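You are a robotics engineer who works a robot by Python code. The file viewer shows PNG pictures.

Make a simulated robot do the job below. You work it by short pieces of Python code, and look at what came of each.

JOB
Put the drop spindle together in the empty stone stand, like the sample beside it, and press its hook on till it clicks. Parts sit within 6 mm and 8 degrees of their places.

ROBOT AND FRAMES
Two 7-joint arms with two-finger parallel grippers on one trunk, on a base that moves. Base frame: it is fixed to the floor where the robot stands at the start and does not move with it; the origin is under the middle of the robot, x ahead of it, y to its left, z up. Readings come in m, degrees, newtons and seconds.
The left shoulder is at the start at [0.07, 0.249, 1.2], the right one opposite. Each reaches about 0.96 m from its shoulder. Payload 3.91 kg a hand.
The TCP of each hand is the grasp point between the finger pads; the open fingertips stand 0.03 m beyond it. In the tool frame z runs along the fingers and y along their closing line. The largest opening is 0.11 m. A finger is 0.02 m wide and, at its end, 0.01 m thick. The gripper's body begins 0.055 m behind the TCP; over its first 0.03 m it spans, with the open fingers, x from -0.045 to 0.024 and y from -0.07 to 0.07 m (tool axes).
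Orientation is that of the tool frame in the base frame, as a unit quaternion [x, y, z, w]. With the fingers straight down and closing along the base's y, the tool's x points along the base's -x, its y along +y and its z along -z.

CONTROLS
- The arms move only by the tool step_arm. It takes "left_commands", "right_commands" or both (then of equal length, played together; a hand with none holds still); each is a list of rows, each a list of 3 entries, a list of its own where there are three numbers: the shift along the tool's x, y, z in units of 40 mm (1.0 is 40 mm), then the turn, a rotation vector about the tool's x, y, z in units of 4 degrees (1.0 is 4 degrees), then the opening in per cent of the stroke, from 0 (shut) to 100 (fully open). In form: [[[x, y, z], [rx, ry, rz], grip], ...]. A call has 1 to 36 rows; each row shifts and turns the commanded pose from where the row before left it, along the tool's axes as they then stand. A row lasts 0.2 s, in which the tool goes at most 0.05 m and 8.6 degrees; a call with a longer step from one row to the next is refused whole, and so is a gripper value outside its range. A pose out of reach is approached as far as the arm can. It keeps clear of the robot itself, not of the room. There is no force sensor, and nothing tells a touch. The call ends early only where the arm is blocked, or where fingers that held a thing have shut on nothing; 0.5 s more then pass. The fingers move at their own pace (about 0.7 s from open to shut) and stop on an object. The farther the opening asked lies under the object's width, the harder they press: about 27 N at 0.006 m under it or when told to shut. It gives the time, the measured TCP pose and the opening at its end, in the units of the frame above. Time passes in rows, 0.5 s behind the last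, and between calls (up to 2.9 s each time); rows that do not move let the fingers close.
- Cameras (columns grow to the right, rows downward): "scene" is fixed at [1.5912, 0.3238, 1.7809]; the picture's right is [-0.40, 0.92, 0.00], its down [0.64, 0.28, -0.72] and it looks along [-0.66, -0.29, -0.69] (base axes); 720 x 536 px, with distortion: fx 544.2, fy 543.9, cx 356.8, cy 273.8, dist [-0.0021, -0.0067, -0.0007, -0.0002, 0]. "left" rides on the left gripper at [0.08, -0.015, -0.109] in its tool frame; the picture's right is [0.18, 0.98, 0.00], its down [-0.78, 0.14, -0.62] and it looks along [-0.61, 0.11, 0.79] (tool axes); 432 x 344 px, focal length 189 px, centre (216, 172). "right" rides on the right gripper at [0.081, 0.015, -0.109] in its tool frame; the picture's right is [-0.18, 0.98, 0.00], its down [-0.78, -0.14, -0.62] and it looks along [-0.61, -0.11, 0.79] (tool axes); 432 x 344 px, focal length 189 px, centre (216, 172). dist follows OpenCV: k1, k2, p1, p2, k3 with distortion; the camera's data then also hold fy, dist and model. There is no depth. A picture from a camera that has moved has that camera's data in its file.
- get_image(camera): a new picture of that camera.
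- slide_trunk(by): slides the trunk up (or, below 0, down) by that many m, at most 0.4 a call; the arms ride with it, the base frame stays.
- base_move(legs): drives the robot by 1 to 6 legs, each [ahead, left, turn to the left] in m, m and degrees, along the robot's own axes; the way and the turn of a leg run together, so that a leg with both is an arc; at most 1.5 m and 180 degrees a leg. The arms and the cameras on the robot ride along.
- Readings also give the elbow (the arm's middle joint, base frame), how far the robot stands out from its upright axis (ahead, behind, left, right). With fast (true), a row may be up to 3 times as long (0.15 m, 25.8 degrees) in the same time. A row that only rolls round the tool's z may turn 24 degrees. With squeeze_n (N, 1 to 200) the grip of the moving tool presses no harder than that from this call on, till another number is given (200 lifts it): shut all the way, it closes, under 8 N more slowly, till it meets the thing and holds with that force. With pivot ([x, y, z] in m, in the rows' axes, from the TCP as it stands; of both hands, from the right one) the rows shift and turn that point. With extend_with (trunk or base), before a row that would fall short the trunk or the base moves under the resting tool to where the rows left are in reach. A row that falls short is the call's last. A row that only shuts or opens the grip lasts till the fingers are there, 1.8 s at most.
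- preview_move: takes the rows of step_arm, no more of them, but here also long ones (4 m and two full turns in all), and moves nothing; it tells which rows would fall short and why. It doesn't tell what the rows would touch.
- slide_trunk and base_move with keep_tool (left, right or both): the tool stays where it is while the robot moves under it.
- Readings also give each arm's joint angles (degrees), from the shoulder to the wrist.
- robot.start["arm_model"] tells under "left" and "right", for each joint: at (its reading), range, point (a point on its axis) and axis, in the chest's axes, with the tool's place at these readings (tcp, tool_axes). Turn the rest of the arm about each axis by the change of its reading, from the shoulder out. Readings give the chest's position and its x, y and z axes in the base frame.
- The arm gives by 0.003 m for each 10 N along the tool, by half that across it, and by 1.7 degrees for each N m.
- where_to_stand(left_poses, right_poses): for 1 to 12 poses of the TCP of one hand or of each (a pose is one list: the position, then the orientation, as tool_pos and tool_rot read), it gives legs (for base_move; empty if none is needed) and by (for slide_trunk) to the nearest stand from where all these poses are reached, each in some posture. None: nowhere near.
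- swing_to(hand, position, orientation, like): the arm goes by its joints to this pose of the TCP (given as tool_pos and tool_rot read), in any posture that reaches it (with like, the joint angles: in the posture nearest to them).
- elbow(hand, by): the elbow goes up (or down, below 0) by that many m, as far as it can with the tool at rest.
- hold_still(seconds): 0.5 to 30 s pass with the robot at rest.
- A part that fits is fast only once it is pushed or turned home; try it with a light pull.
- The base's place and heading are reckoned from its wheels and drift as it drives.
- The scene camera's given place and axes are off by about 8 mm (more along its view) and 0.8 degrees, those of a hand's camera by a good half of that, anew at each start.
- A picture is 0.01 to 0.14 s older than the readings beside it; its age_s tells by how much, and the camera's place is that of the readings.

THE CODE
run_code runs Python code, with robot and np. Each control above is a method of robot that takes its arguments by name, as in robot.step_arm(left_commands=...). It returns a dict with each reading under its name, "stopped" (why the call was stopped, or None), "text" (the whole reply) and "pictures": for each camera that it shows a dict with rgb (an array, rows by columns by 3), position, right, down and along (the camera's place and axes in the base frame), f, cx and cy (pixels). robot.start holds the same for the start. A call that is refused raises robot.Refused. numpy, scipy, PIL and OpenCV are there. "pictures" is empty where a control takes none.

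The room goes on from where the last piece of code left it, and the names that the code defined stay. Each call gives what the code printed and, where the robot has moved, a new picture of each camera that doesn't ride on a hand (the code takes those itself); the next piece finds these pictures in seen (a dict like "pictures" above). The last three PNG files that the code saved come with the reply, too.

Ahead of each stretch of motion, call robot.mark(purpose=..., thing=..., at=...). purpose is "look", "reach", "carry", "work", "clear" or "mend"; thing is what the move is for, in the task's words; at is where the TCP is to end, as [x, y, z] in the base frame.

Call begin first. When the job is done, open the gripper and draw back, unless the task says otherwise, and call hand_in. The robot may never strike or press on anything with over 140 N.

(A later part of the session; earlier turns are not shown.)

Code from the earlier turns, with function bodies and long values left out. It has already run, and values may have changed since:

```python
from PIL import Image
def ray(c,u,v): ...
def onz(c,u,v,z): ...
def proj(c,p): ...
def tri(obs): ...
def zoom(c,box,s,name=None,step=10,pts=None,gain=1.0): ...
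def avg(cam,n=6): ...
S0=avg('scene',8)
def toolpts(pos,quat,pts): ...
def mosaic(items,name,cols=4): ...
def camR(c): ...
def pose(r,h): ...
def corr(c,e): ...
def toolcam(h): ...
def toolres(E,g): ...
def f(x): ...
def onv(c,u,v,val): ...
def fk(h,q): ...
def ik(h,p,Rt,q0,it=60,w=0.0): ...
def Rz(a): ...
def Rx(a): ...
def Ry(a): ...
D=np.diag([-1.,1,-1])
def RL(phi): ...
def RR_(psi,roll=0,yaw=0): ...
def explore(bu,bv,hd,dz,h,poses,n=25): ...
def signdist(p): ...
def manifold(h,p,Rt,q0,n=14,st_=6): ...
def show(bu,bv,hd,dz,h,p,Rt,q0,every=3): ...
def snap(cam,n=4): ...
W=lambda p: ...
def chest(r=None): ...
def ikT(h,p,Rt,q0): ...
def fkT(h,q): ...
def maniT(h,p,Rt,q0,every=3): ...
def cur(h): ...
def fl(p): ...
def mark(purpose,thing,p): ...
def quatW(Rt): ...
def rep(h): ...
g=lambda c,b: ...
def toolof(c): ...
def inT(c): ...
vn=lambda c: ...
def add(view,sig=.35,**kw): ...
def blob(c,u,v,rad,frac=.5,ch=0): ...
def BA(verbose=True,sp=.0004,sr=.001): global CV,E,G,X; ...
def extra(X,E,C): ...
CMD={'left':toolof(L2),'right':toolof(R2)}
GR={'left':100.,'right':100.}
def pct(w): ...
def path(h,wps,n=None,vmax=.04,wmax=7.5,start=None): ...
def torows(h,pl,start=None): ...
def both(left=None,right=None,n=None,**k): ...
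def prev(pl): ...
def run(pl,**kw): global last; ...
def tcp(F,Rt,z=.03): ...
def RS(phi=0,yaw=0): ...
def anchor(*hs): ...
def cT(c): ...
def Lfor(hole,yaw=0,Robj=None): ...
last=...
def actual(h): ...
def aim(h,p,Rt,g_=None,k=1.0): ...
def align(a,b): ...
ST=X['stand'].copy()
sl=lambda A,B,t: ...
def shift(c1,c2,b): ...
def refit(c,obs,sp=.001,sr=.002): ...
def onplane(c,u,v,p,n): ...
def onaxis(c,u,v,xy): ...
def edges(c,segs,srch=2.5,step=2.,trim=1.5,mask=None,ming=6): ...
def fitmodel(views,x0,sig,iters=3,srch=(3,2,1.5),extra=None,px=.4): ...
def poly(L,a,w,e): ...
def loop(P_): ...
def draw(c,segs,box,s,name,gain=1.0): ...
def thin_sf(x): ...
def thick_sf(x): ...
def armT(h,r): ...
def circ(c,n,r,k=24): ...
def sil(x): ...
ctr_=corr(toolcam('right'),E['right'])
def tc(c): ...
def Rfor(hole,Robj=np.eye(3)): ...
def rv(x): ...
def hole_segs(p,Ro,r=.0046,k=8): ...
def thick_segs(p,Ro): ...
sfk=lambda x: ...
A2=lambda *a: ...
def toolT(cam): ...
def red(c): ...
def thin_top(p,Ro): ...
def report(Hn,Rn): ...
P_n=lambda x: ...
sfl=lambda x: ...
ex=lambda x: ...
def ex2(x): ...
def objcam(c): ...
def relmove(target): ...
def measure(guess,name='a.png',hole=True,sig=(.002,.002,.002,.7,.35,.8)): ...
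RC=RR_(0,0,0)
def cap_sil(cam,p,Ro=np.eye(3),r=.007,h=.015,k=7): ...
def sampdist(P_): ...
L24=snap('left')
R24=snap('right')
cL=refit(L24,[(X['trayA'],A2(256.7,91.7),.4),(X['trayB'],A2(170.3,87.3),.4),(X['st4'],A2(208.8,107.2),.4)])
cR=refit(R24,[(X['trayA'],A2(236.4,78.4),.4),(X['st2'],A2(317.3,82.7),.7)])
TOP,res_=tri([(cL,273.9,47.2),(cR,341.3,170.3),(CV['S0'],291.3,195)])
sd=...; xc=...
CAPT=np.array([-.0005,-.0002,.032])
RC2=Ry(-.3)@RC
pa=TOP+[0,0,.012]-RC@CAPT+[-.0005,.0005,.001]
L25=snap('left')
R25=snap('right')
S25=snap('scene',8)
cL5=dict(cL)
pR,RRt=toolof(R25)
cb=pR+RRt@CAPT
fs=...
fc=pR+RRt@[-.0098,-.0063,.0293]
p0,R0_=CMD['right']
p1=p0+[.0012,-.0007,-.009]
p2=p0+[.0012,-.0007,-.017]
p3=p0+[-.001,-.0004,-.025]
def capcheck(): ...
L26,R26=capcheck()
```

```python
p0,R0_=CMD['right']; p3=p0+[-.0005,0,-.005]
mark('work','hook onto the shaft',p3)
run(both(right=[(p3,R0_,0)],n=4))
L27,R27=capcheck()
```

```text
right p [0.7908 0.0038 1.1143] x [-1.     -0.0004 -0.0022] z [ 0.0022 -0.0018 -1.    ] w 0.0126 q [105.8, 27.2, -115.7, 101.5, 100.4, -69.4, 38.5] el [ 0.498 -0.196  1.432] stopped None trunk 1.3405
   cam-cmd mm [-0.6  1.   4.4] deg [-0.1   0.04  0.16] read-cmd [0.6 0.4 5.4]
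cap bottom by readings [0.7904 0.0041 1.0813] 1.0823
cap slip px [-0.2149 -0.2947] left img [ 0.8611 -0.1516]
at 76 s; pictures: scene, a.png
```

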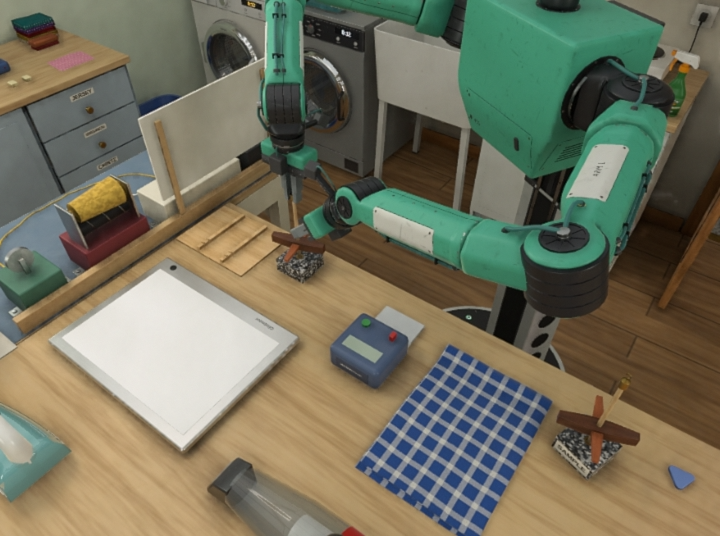

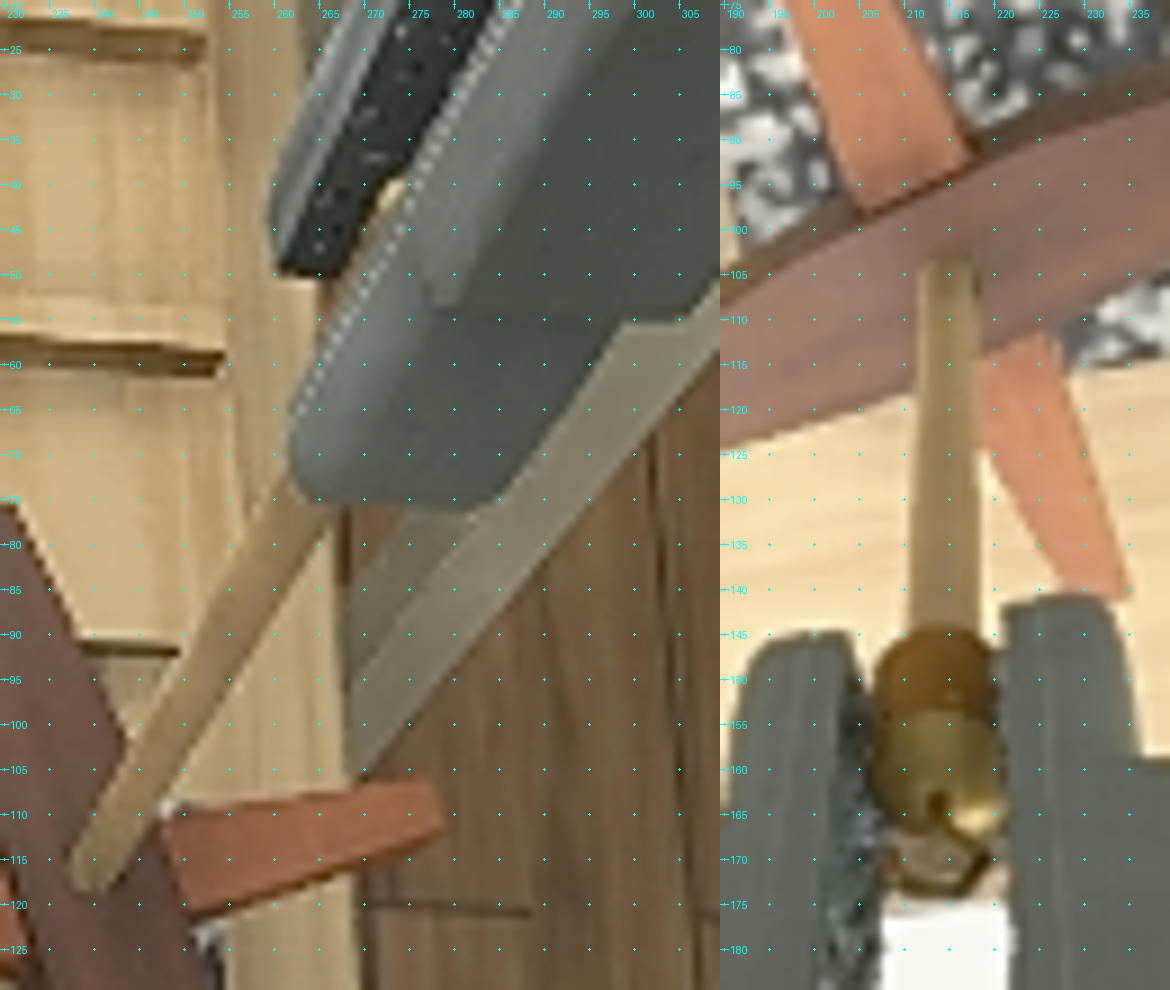

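```python
p0,R0_=CMD['right']; p3=p0+[0,0,-.003]
mark('work','hook onto the shaft',p3)
run(both(right=[(p3,R0_,0)],n=2))
L28,R28=capcheck()
b=(256,52,305,80); print('finger px',shift(L26,L27,(272,48,305,80)),shift(L27,L28,(272,48,305,80)))
```

```text
right p [0.7896 0.0056 1.1117] x [-1.     -0.0004 -0.0042] z [ 0.0042 -0.0016 -1.    ] w 0.0131 q [105.5, 27.2, -115.8, 101.5, 100.0, -69.2, 38.6] el [ 0.502 -0.194  1.428] stopped None trunk 1.3404
   cam-cmd mm [-0.5  1.3  5.8] deg [-0.16 -0.03  0.16] read-cmd [-0.7  2.2  5.8]
cap bottom by readings [0.7904 0.0045 1.0797] 1.0796999999999999
cap slip px [-0.0016  1.3697] left img [ 1.8045 -0.2173]
finger px [-0.8145  1.2542] [-1.241   2.1735]
at 76 s; pictures: scene, a.png
```

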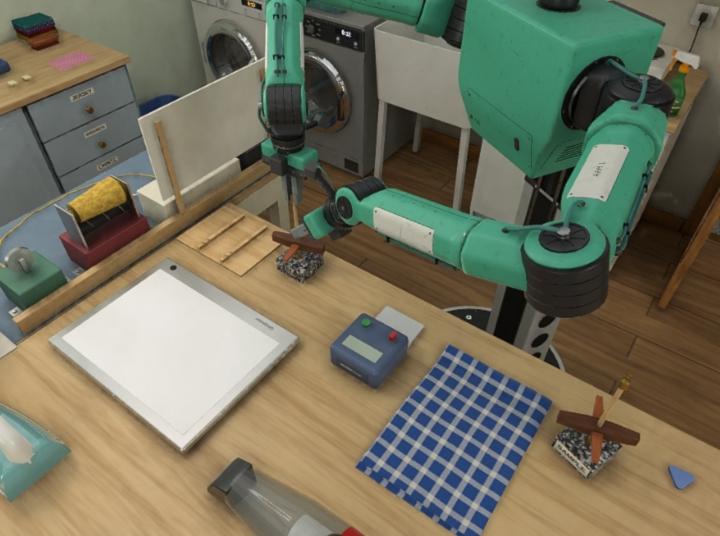

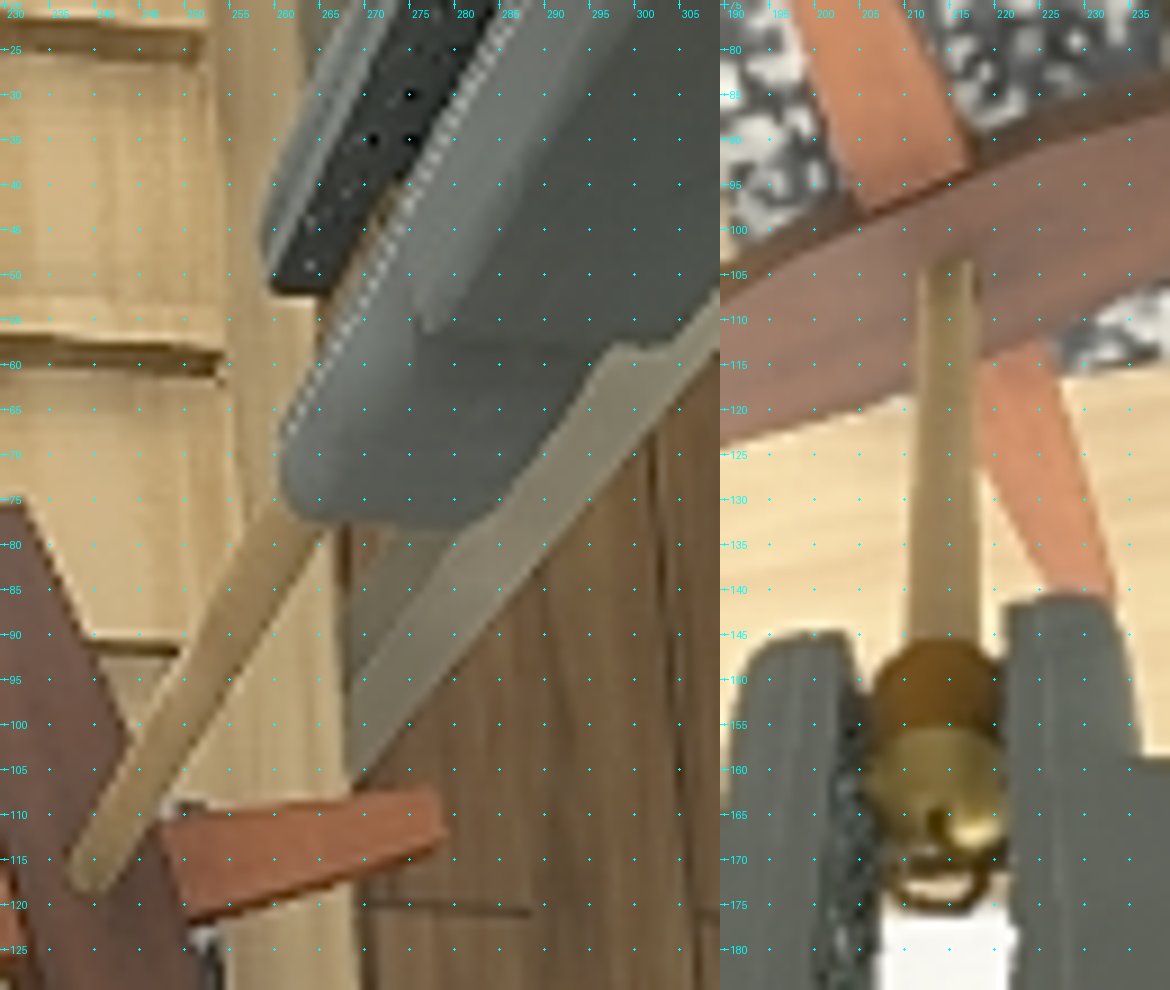

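```python
p0,R0_=CMD['right']; P28=p0.copy(); p3=p0+[0,.0005,.0135]
S28=snap('scene',8)
mark('work','hook of the spindle',p3)
run(both(right=[(p3,R0_,0)],n=4))
L29,R29=capcheck(); S29=snap('scene',8)
print('cross in left',shift(L28,L29,(215,70,236,88)),'stand',shift(L28,L29,(205,135,232,160)),'expected 6mm',proj(cL,A2(.807,-.058,.976))-proj(cL,A2(.807,-.058,.970)))
print('cross in scene',shift(S28,S29,(266,228,286,248)),proj(CV['S0'],A2(.807,-.058,.976))-proj(CV['S0'],A2(.807,-.058,.970)))
Image.fromarray(np.hstack([np.array(zoom(c_,(265,180,335,285),9,step=5)) for c_ in (S28,S29)])).save('b.png')
```

```text
right p [0.7905 0.0053 1.1179] x [-1.     -0.0004 -0.0024] z [ 0.0024 -0.0038 -1.    ] w 0.0126 q [106.0, 27.3, -115.3, 101.8, 100.5, -70.0, 38.6] el [ 0.499 -0.194  1.432] stopped None trunk 1.3415
   cam-cmd mm [-0.3 -0.1 -2.5] deg [-0.19  0.12  0.05] read-cmd [ 0.2  1.3 -1.5]
cap bottom by readings [0.7906 0.0036 1.0849] 1.0858999999999999
cap slip px [-0.0439  1.3235] left img [3.395  0.0698]
cross in left [ 1.4029 -2.2697] stand [0.2178 0.2235] expected 6mm [ 0.7209 -2.6764]
cross in scene [ 0.5518 -1.7782] [-0.2699 -1.9851]
at 77 s; pictures: scene, a.png, b.png
```

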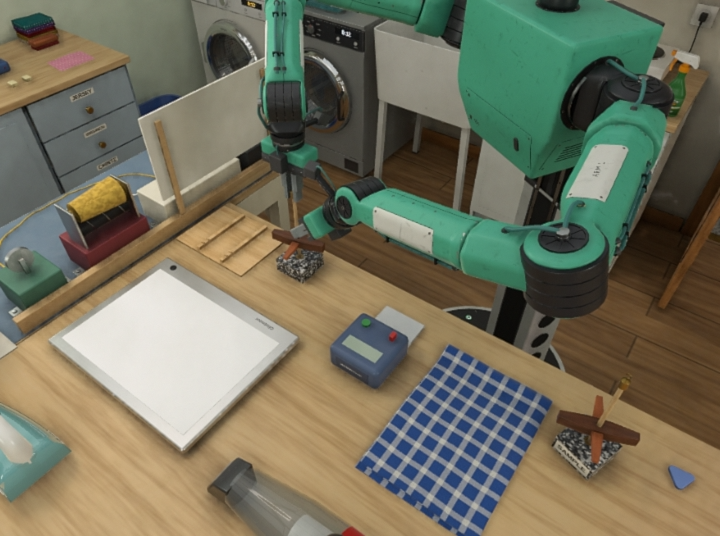

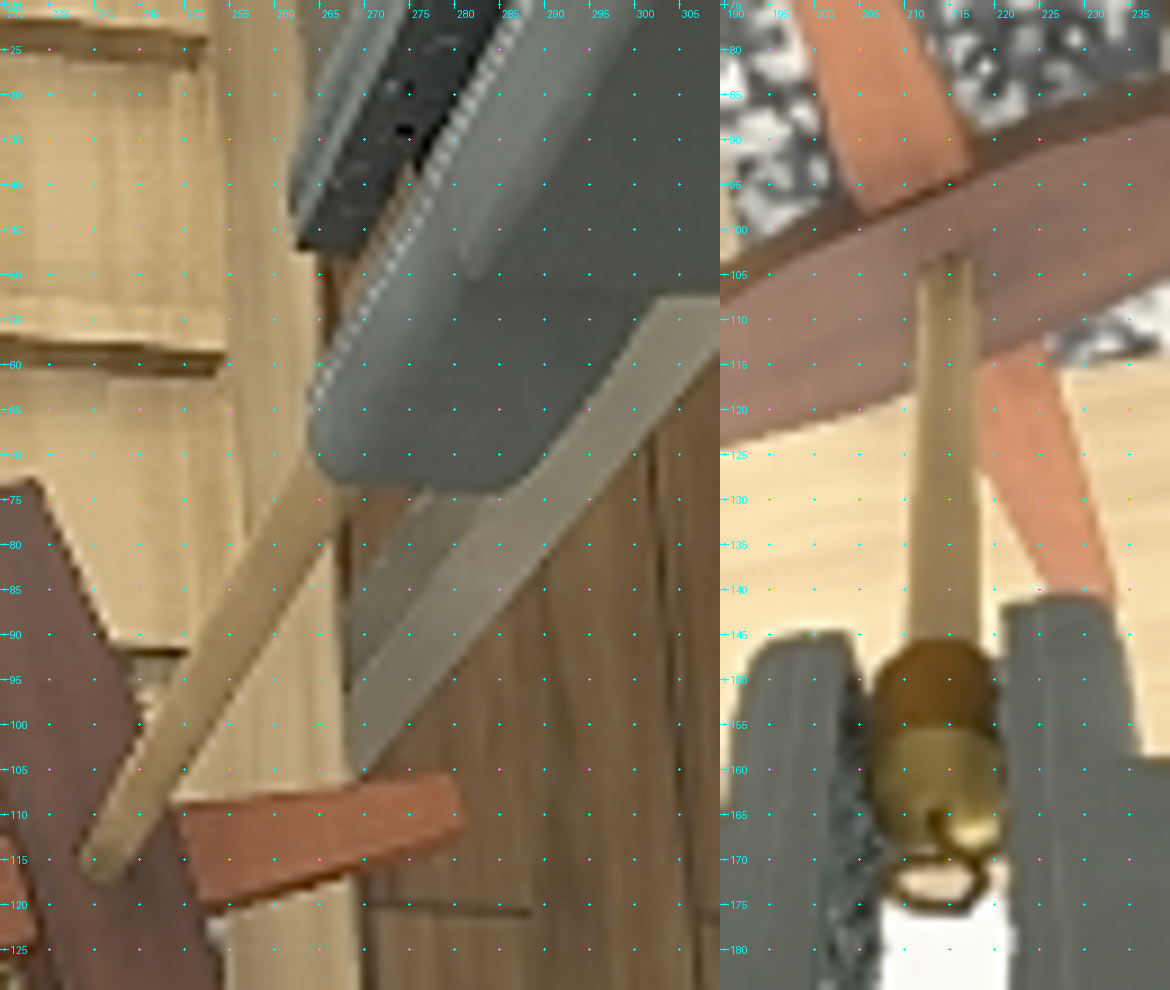

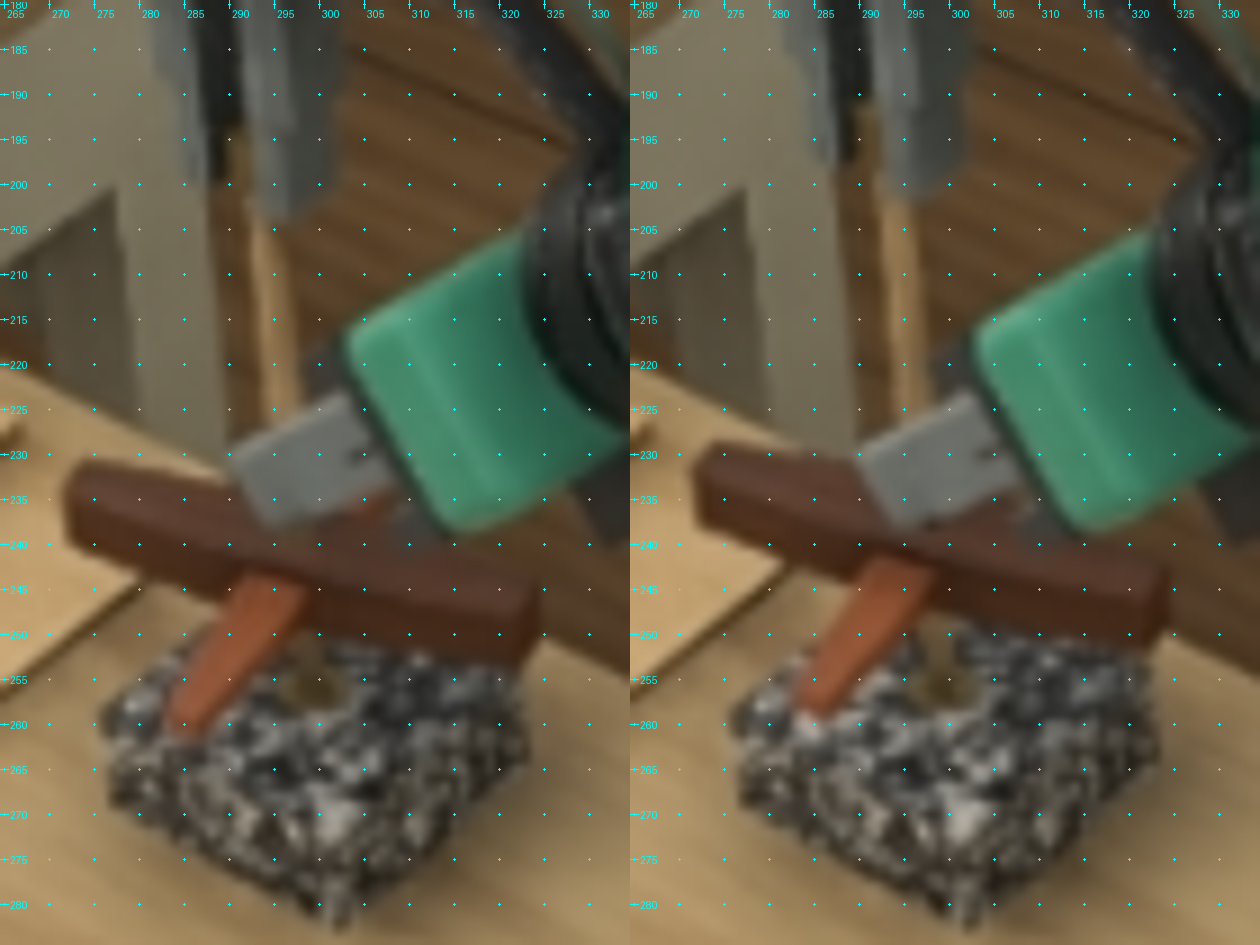

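```python
p0,R0_=CMD['right']; p3=p0+[0,0,-.0078]
mark('work','hook of the spindle',p3)
run(both(right=[(p3,R0_,0)],n=3))
pe=np.array([.735,-.09,1.19]); GR['right']=pct(.05)
rows=[(p3,R0_,pct(.05))]+path('right',[(p3+[0,0,.05],R0_,None),(pe,R0_,None)])
mark('clear','hook of the spindle',pe)
run(dict(right=rows))
L30=snap('left',6);R30=snap('right',6);S30=snap('scene',10)
zoom(L30,(180,0,320,160),7,'a.png'); zoom(R30,(220,60,380,200),7,'b.png')
Image.fromarray(np.hstack([np.array(zoom(S30,(260,175,340,290),9,step=5)),np.array(zoom(S30,(545,367,645,482),9,step=5))])).save('c.png')
```

```text
right p [0.7904 0.0046 1.112 ] x [-1.     -0.0004 -0.0022] z [ 0.0022 -0.0018 -1.    ] w 0.0126 q [105.4, 27.2, -115.5, 101.6, 100.0, -69.6, 38.6] el [ 0.499 -0.195  1.427] stopped None trunk 1.3416
   cam-cmd mm [ 1.2 -1.2  0.1] deg [-0.14  0.16  0.15] read-cmd [0.1 0.7 0.4]
right p [ 0.737  -0.0904  1.189 ] x [-1.     -0.0024 -0.002 ] z [ 0.002   0.0002 -1.    ] w 0.0493 q [113.8, 41.8, -115.2, 105.1, 104.7, -77.0, 26.9] el [ 0.399 -0.233  1.46 ] stopped None trunk 1.341
   cam-cmd mm [ 2.  -1.9 -1.2] deg [-0.05  0.11  0.24] read-cmd [ 2.  -0.4 -1. ]
at 80 s; pictures: scene, a.png, b.png, c.png
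```

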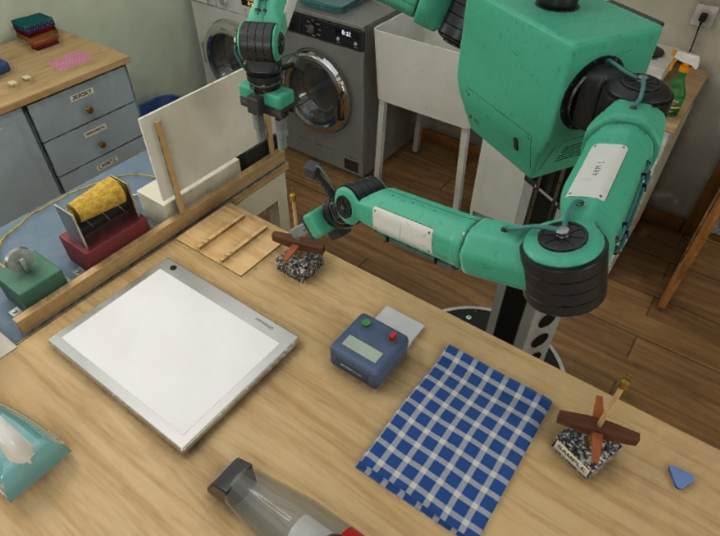

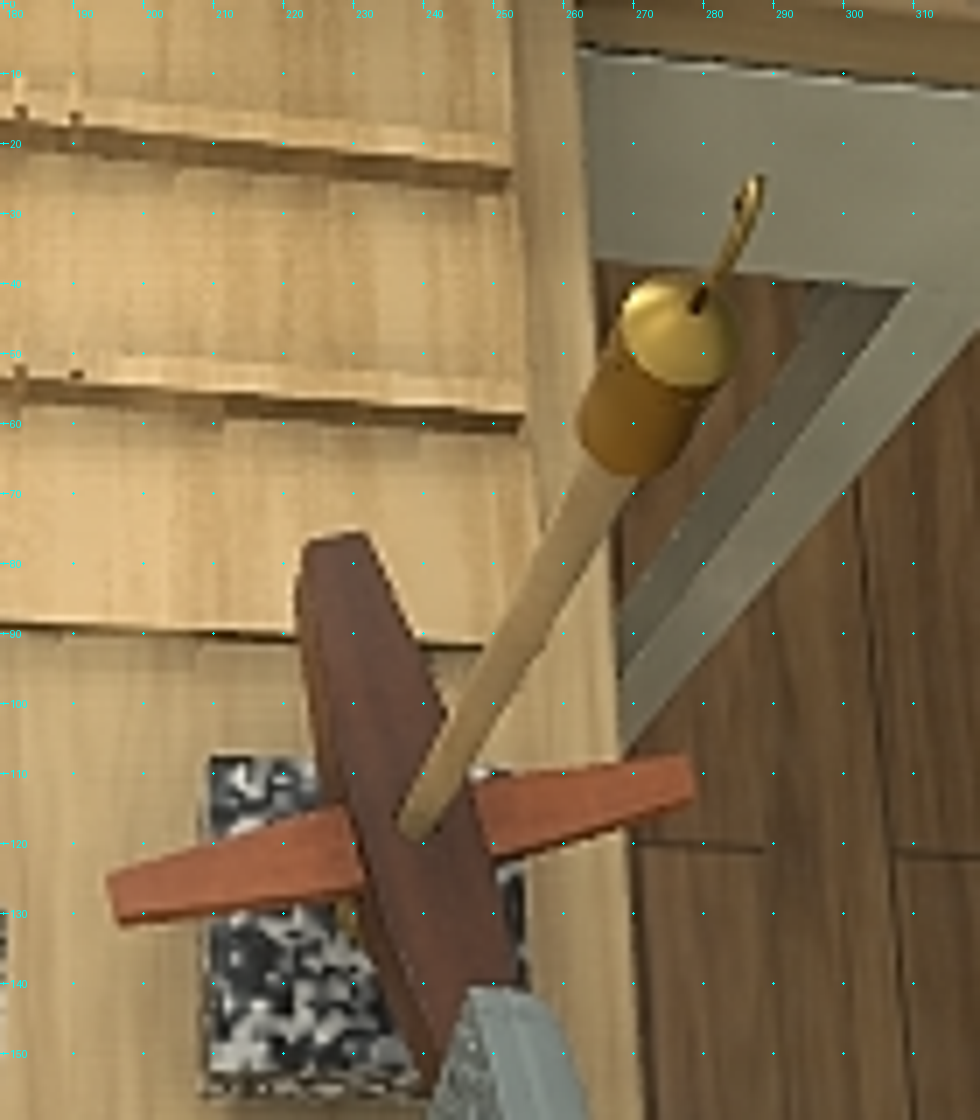

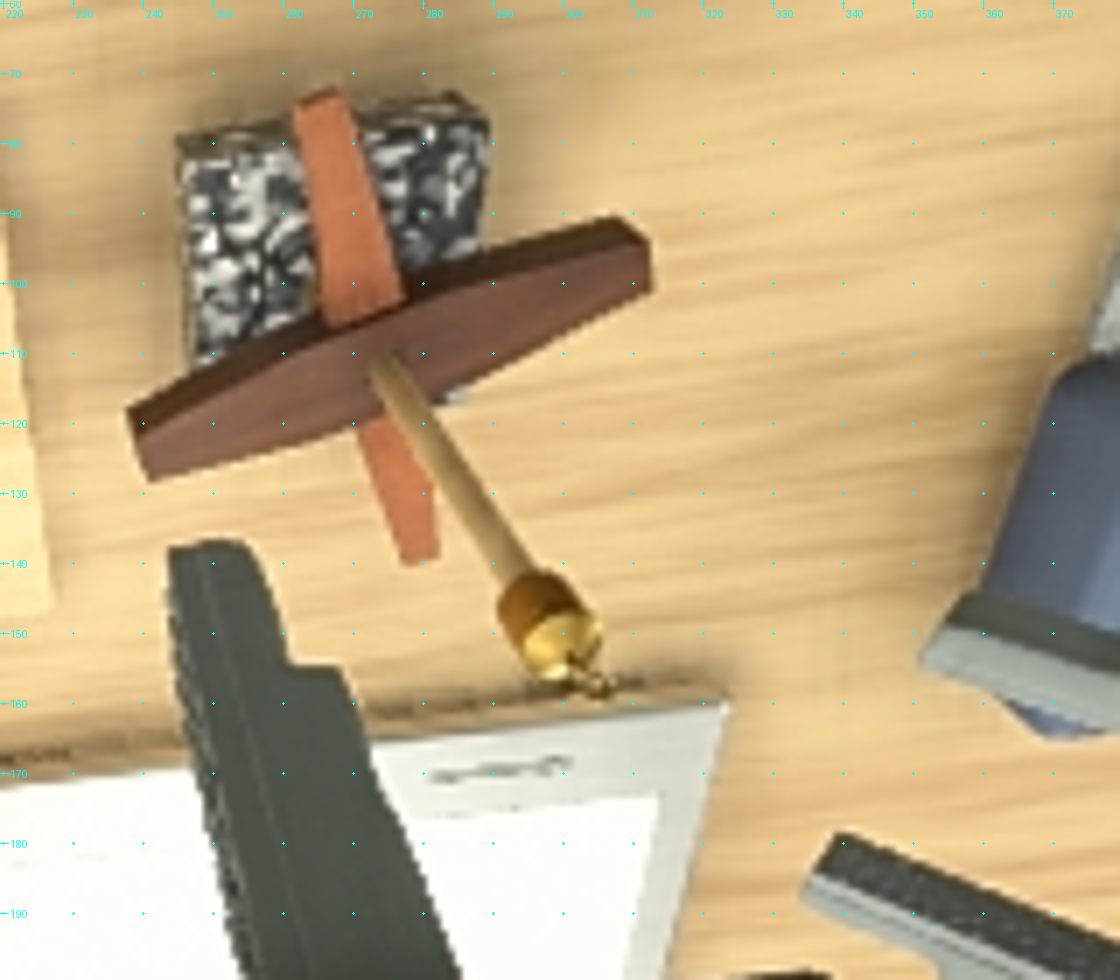

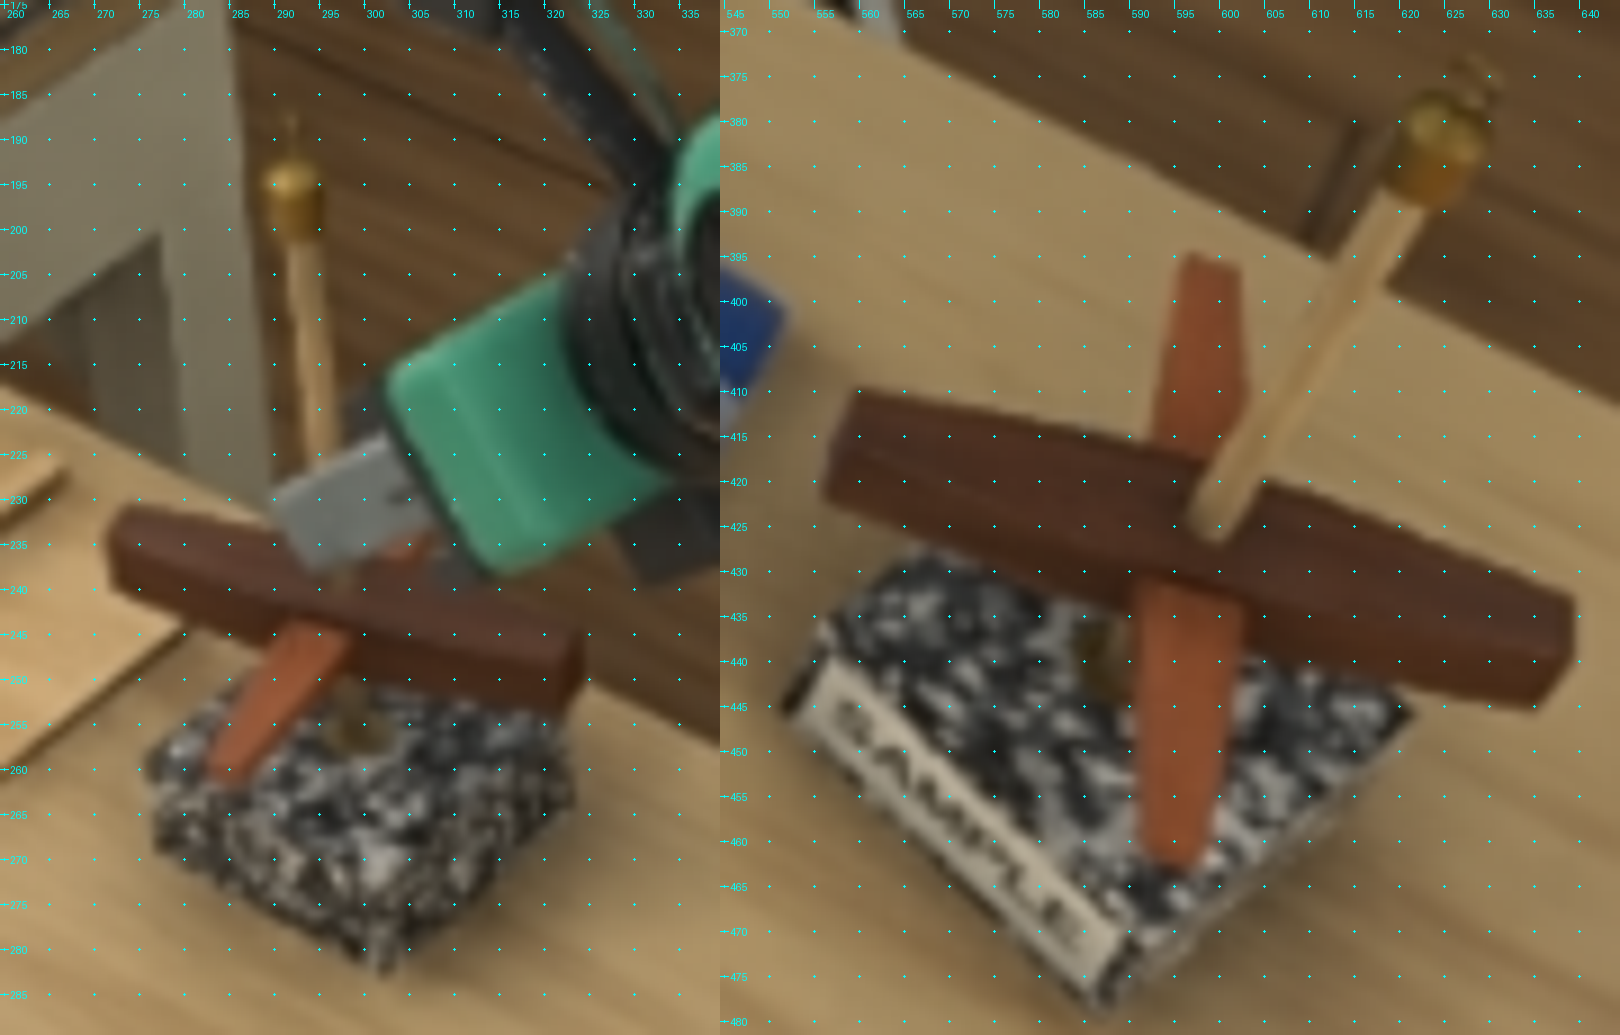

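```python
cL=refit(L30,[(X['st4'],A2(208.9,107.4),.4)]); cR=refit(R30,[(X['st2'],A2(289.7,76.2),.7)])
rim,r1=tri([(cL,276.7,46.8),(cR,299.8,151.7),(CV['S0'],291.9,195)]); tt,r2=tri([(cL,239.3,116.8),(cR,274.6,112.2)])
print('cap rim',rim,r1,'sample 1.0952; thick top',tt,r2,'sample 0.9689; socket',ST)
d=rim-ST; print('lean deg',np.degrees(np.arctan2(np.hypot(*d[:2]),d[2])))
for h in ('left','right'):
    p,Rt=cur(h); print(h,last[h+'_gripper_width'],np.linalg.norm(p+.03*Rt[:,2]-rim))
df=np.abs(S30['rgb'].astype(float)*S0['rgb'][380:].mean()/S30['rgb'][380:].mean()-S0['rgb']).max(-1)
Image.fromarray(np.clip(df*4,0,255).astype(np.uint8)).resize((1080,804)).save('a.png')
```

```text
refit [-0.6  1.2  0.4 -1.7 -0.7 -0.3] [-0.4  0.8]
refit [ 0.6 -0.1 -0.3  0.3  1.1  0.4] [ 0.8 -0.1]
cap rim [0.7931 0.0052 1.0965] [1.1, 0.5, 1.3] sample 1.0952; thick top [0.7903 0.0052 0.97  ] [0.1, 0.1] sample 0.9689; socket [0.7887 0.0038 0.9141]
lean deg 1.4719077187188947
left 0.0497 0.0912231589838392
right 0.0493 0.12728009477341232
at 80 s; pictures: a.png
```

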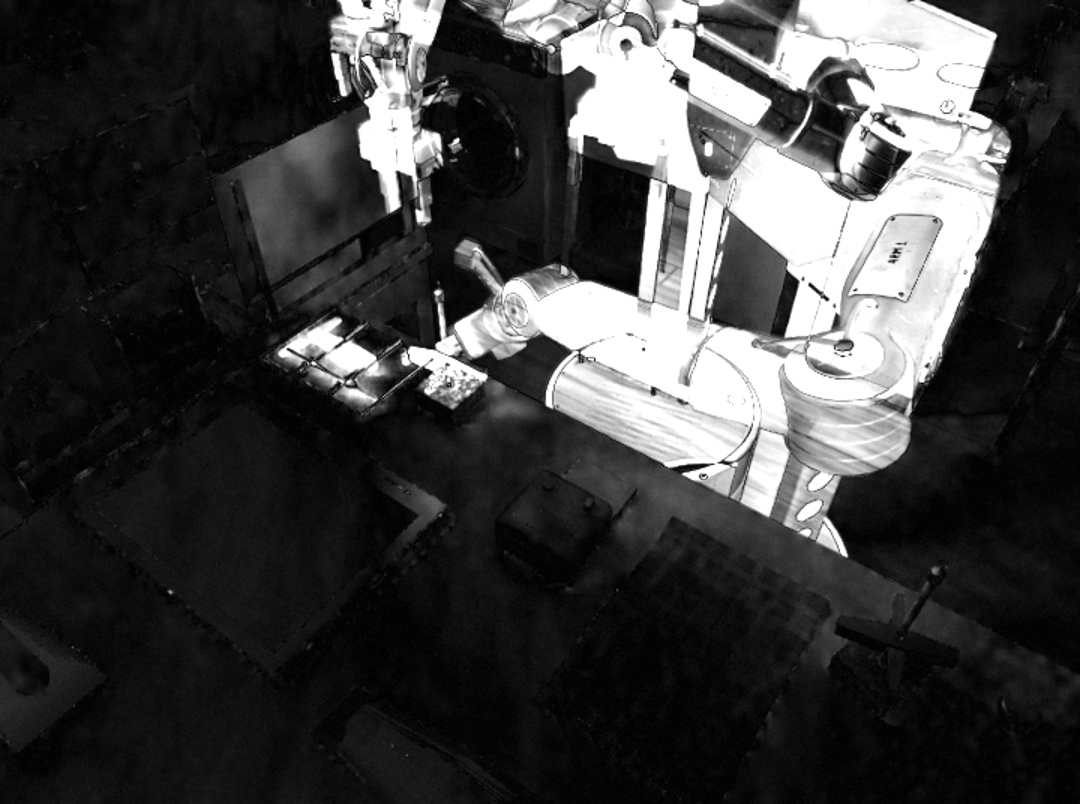

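Request:
hand_in()

```text
Handed in.
```

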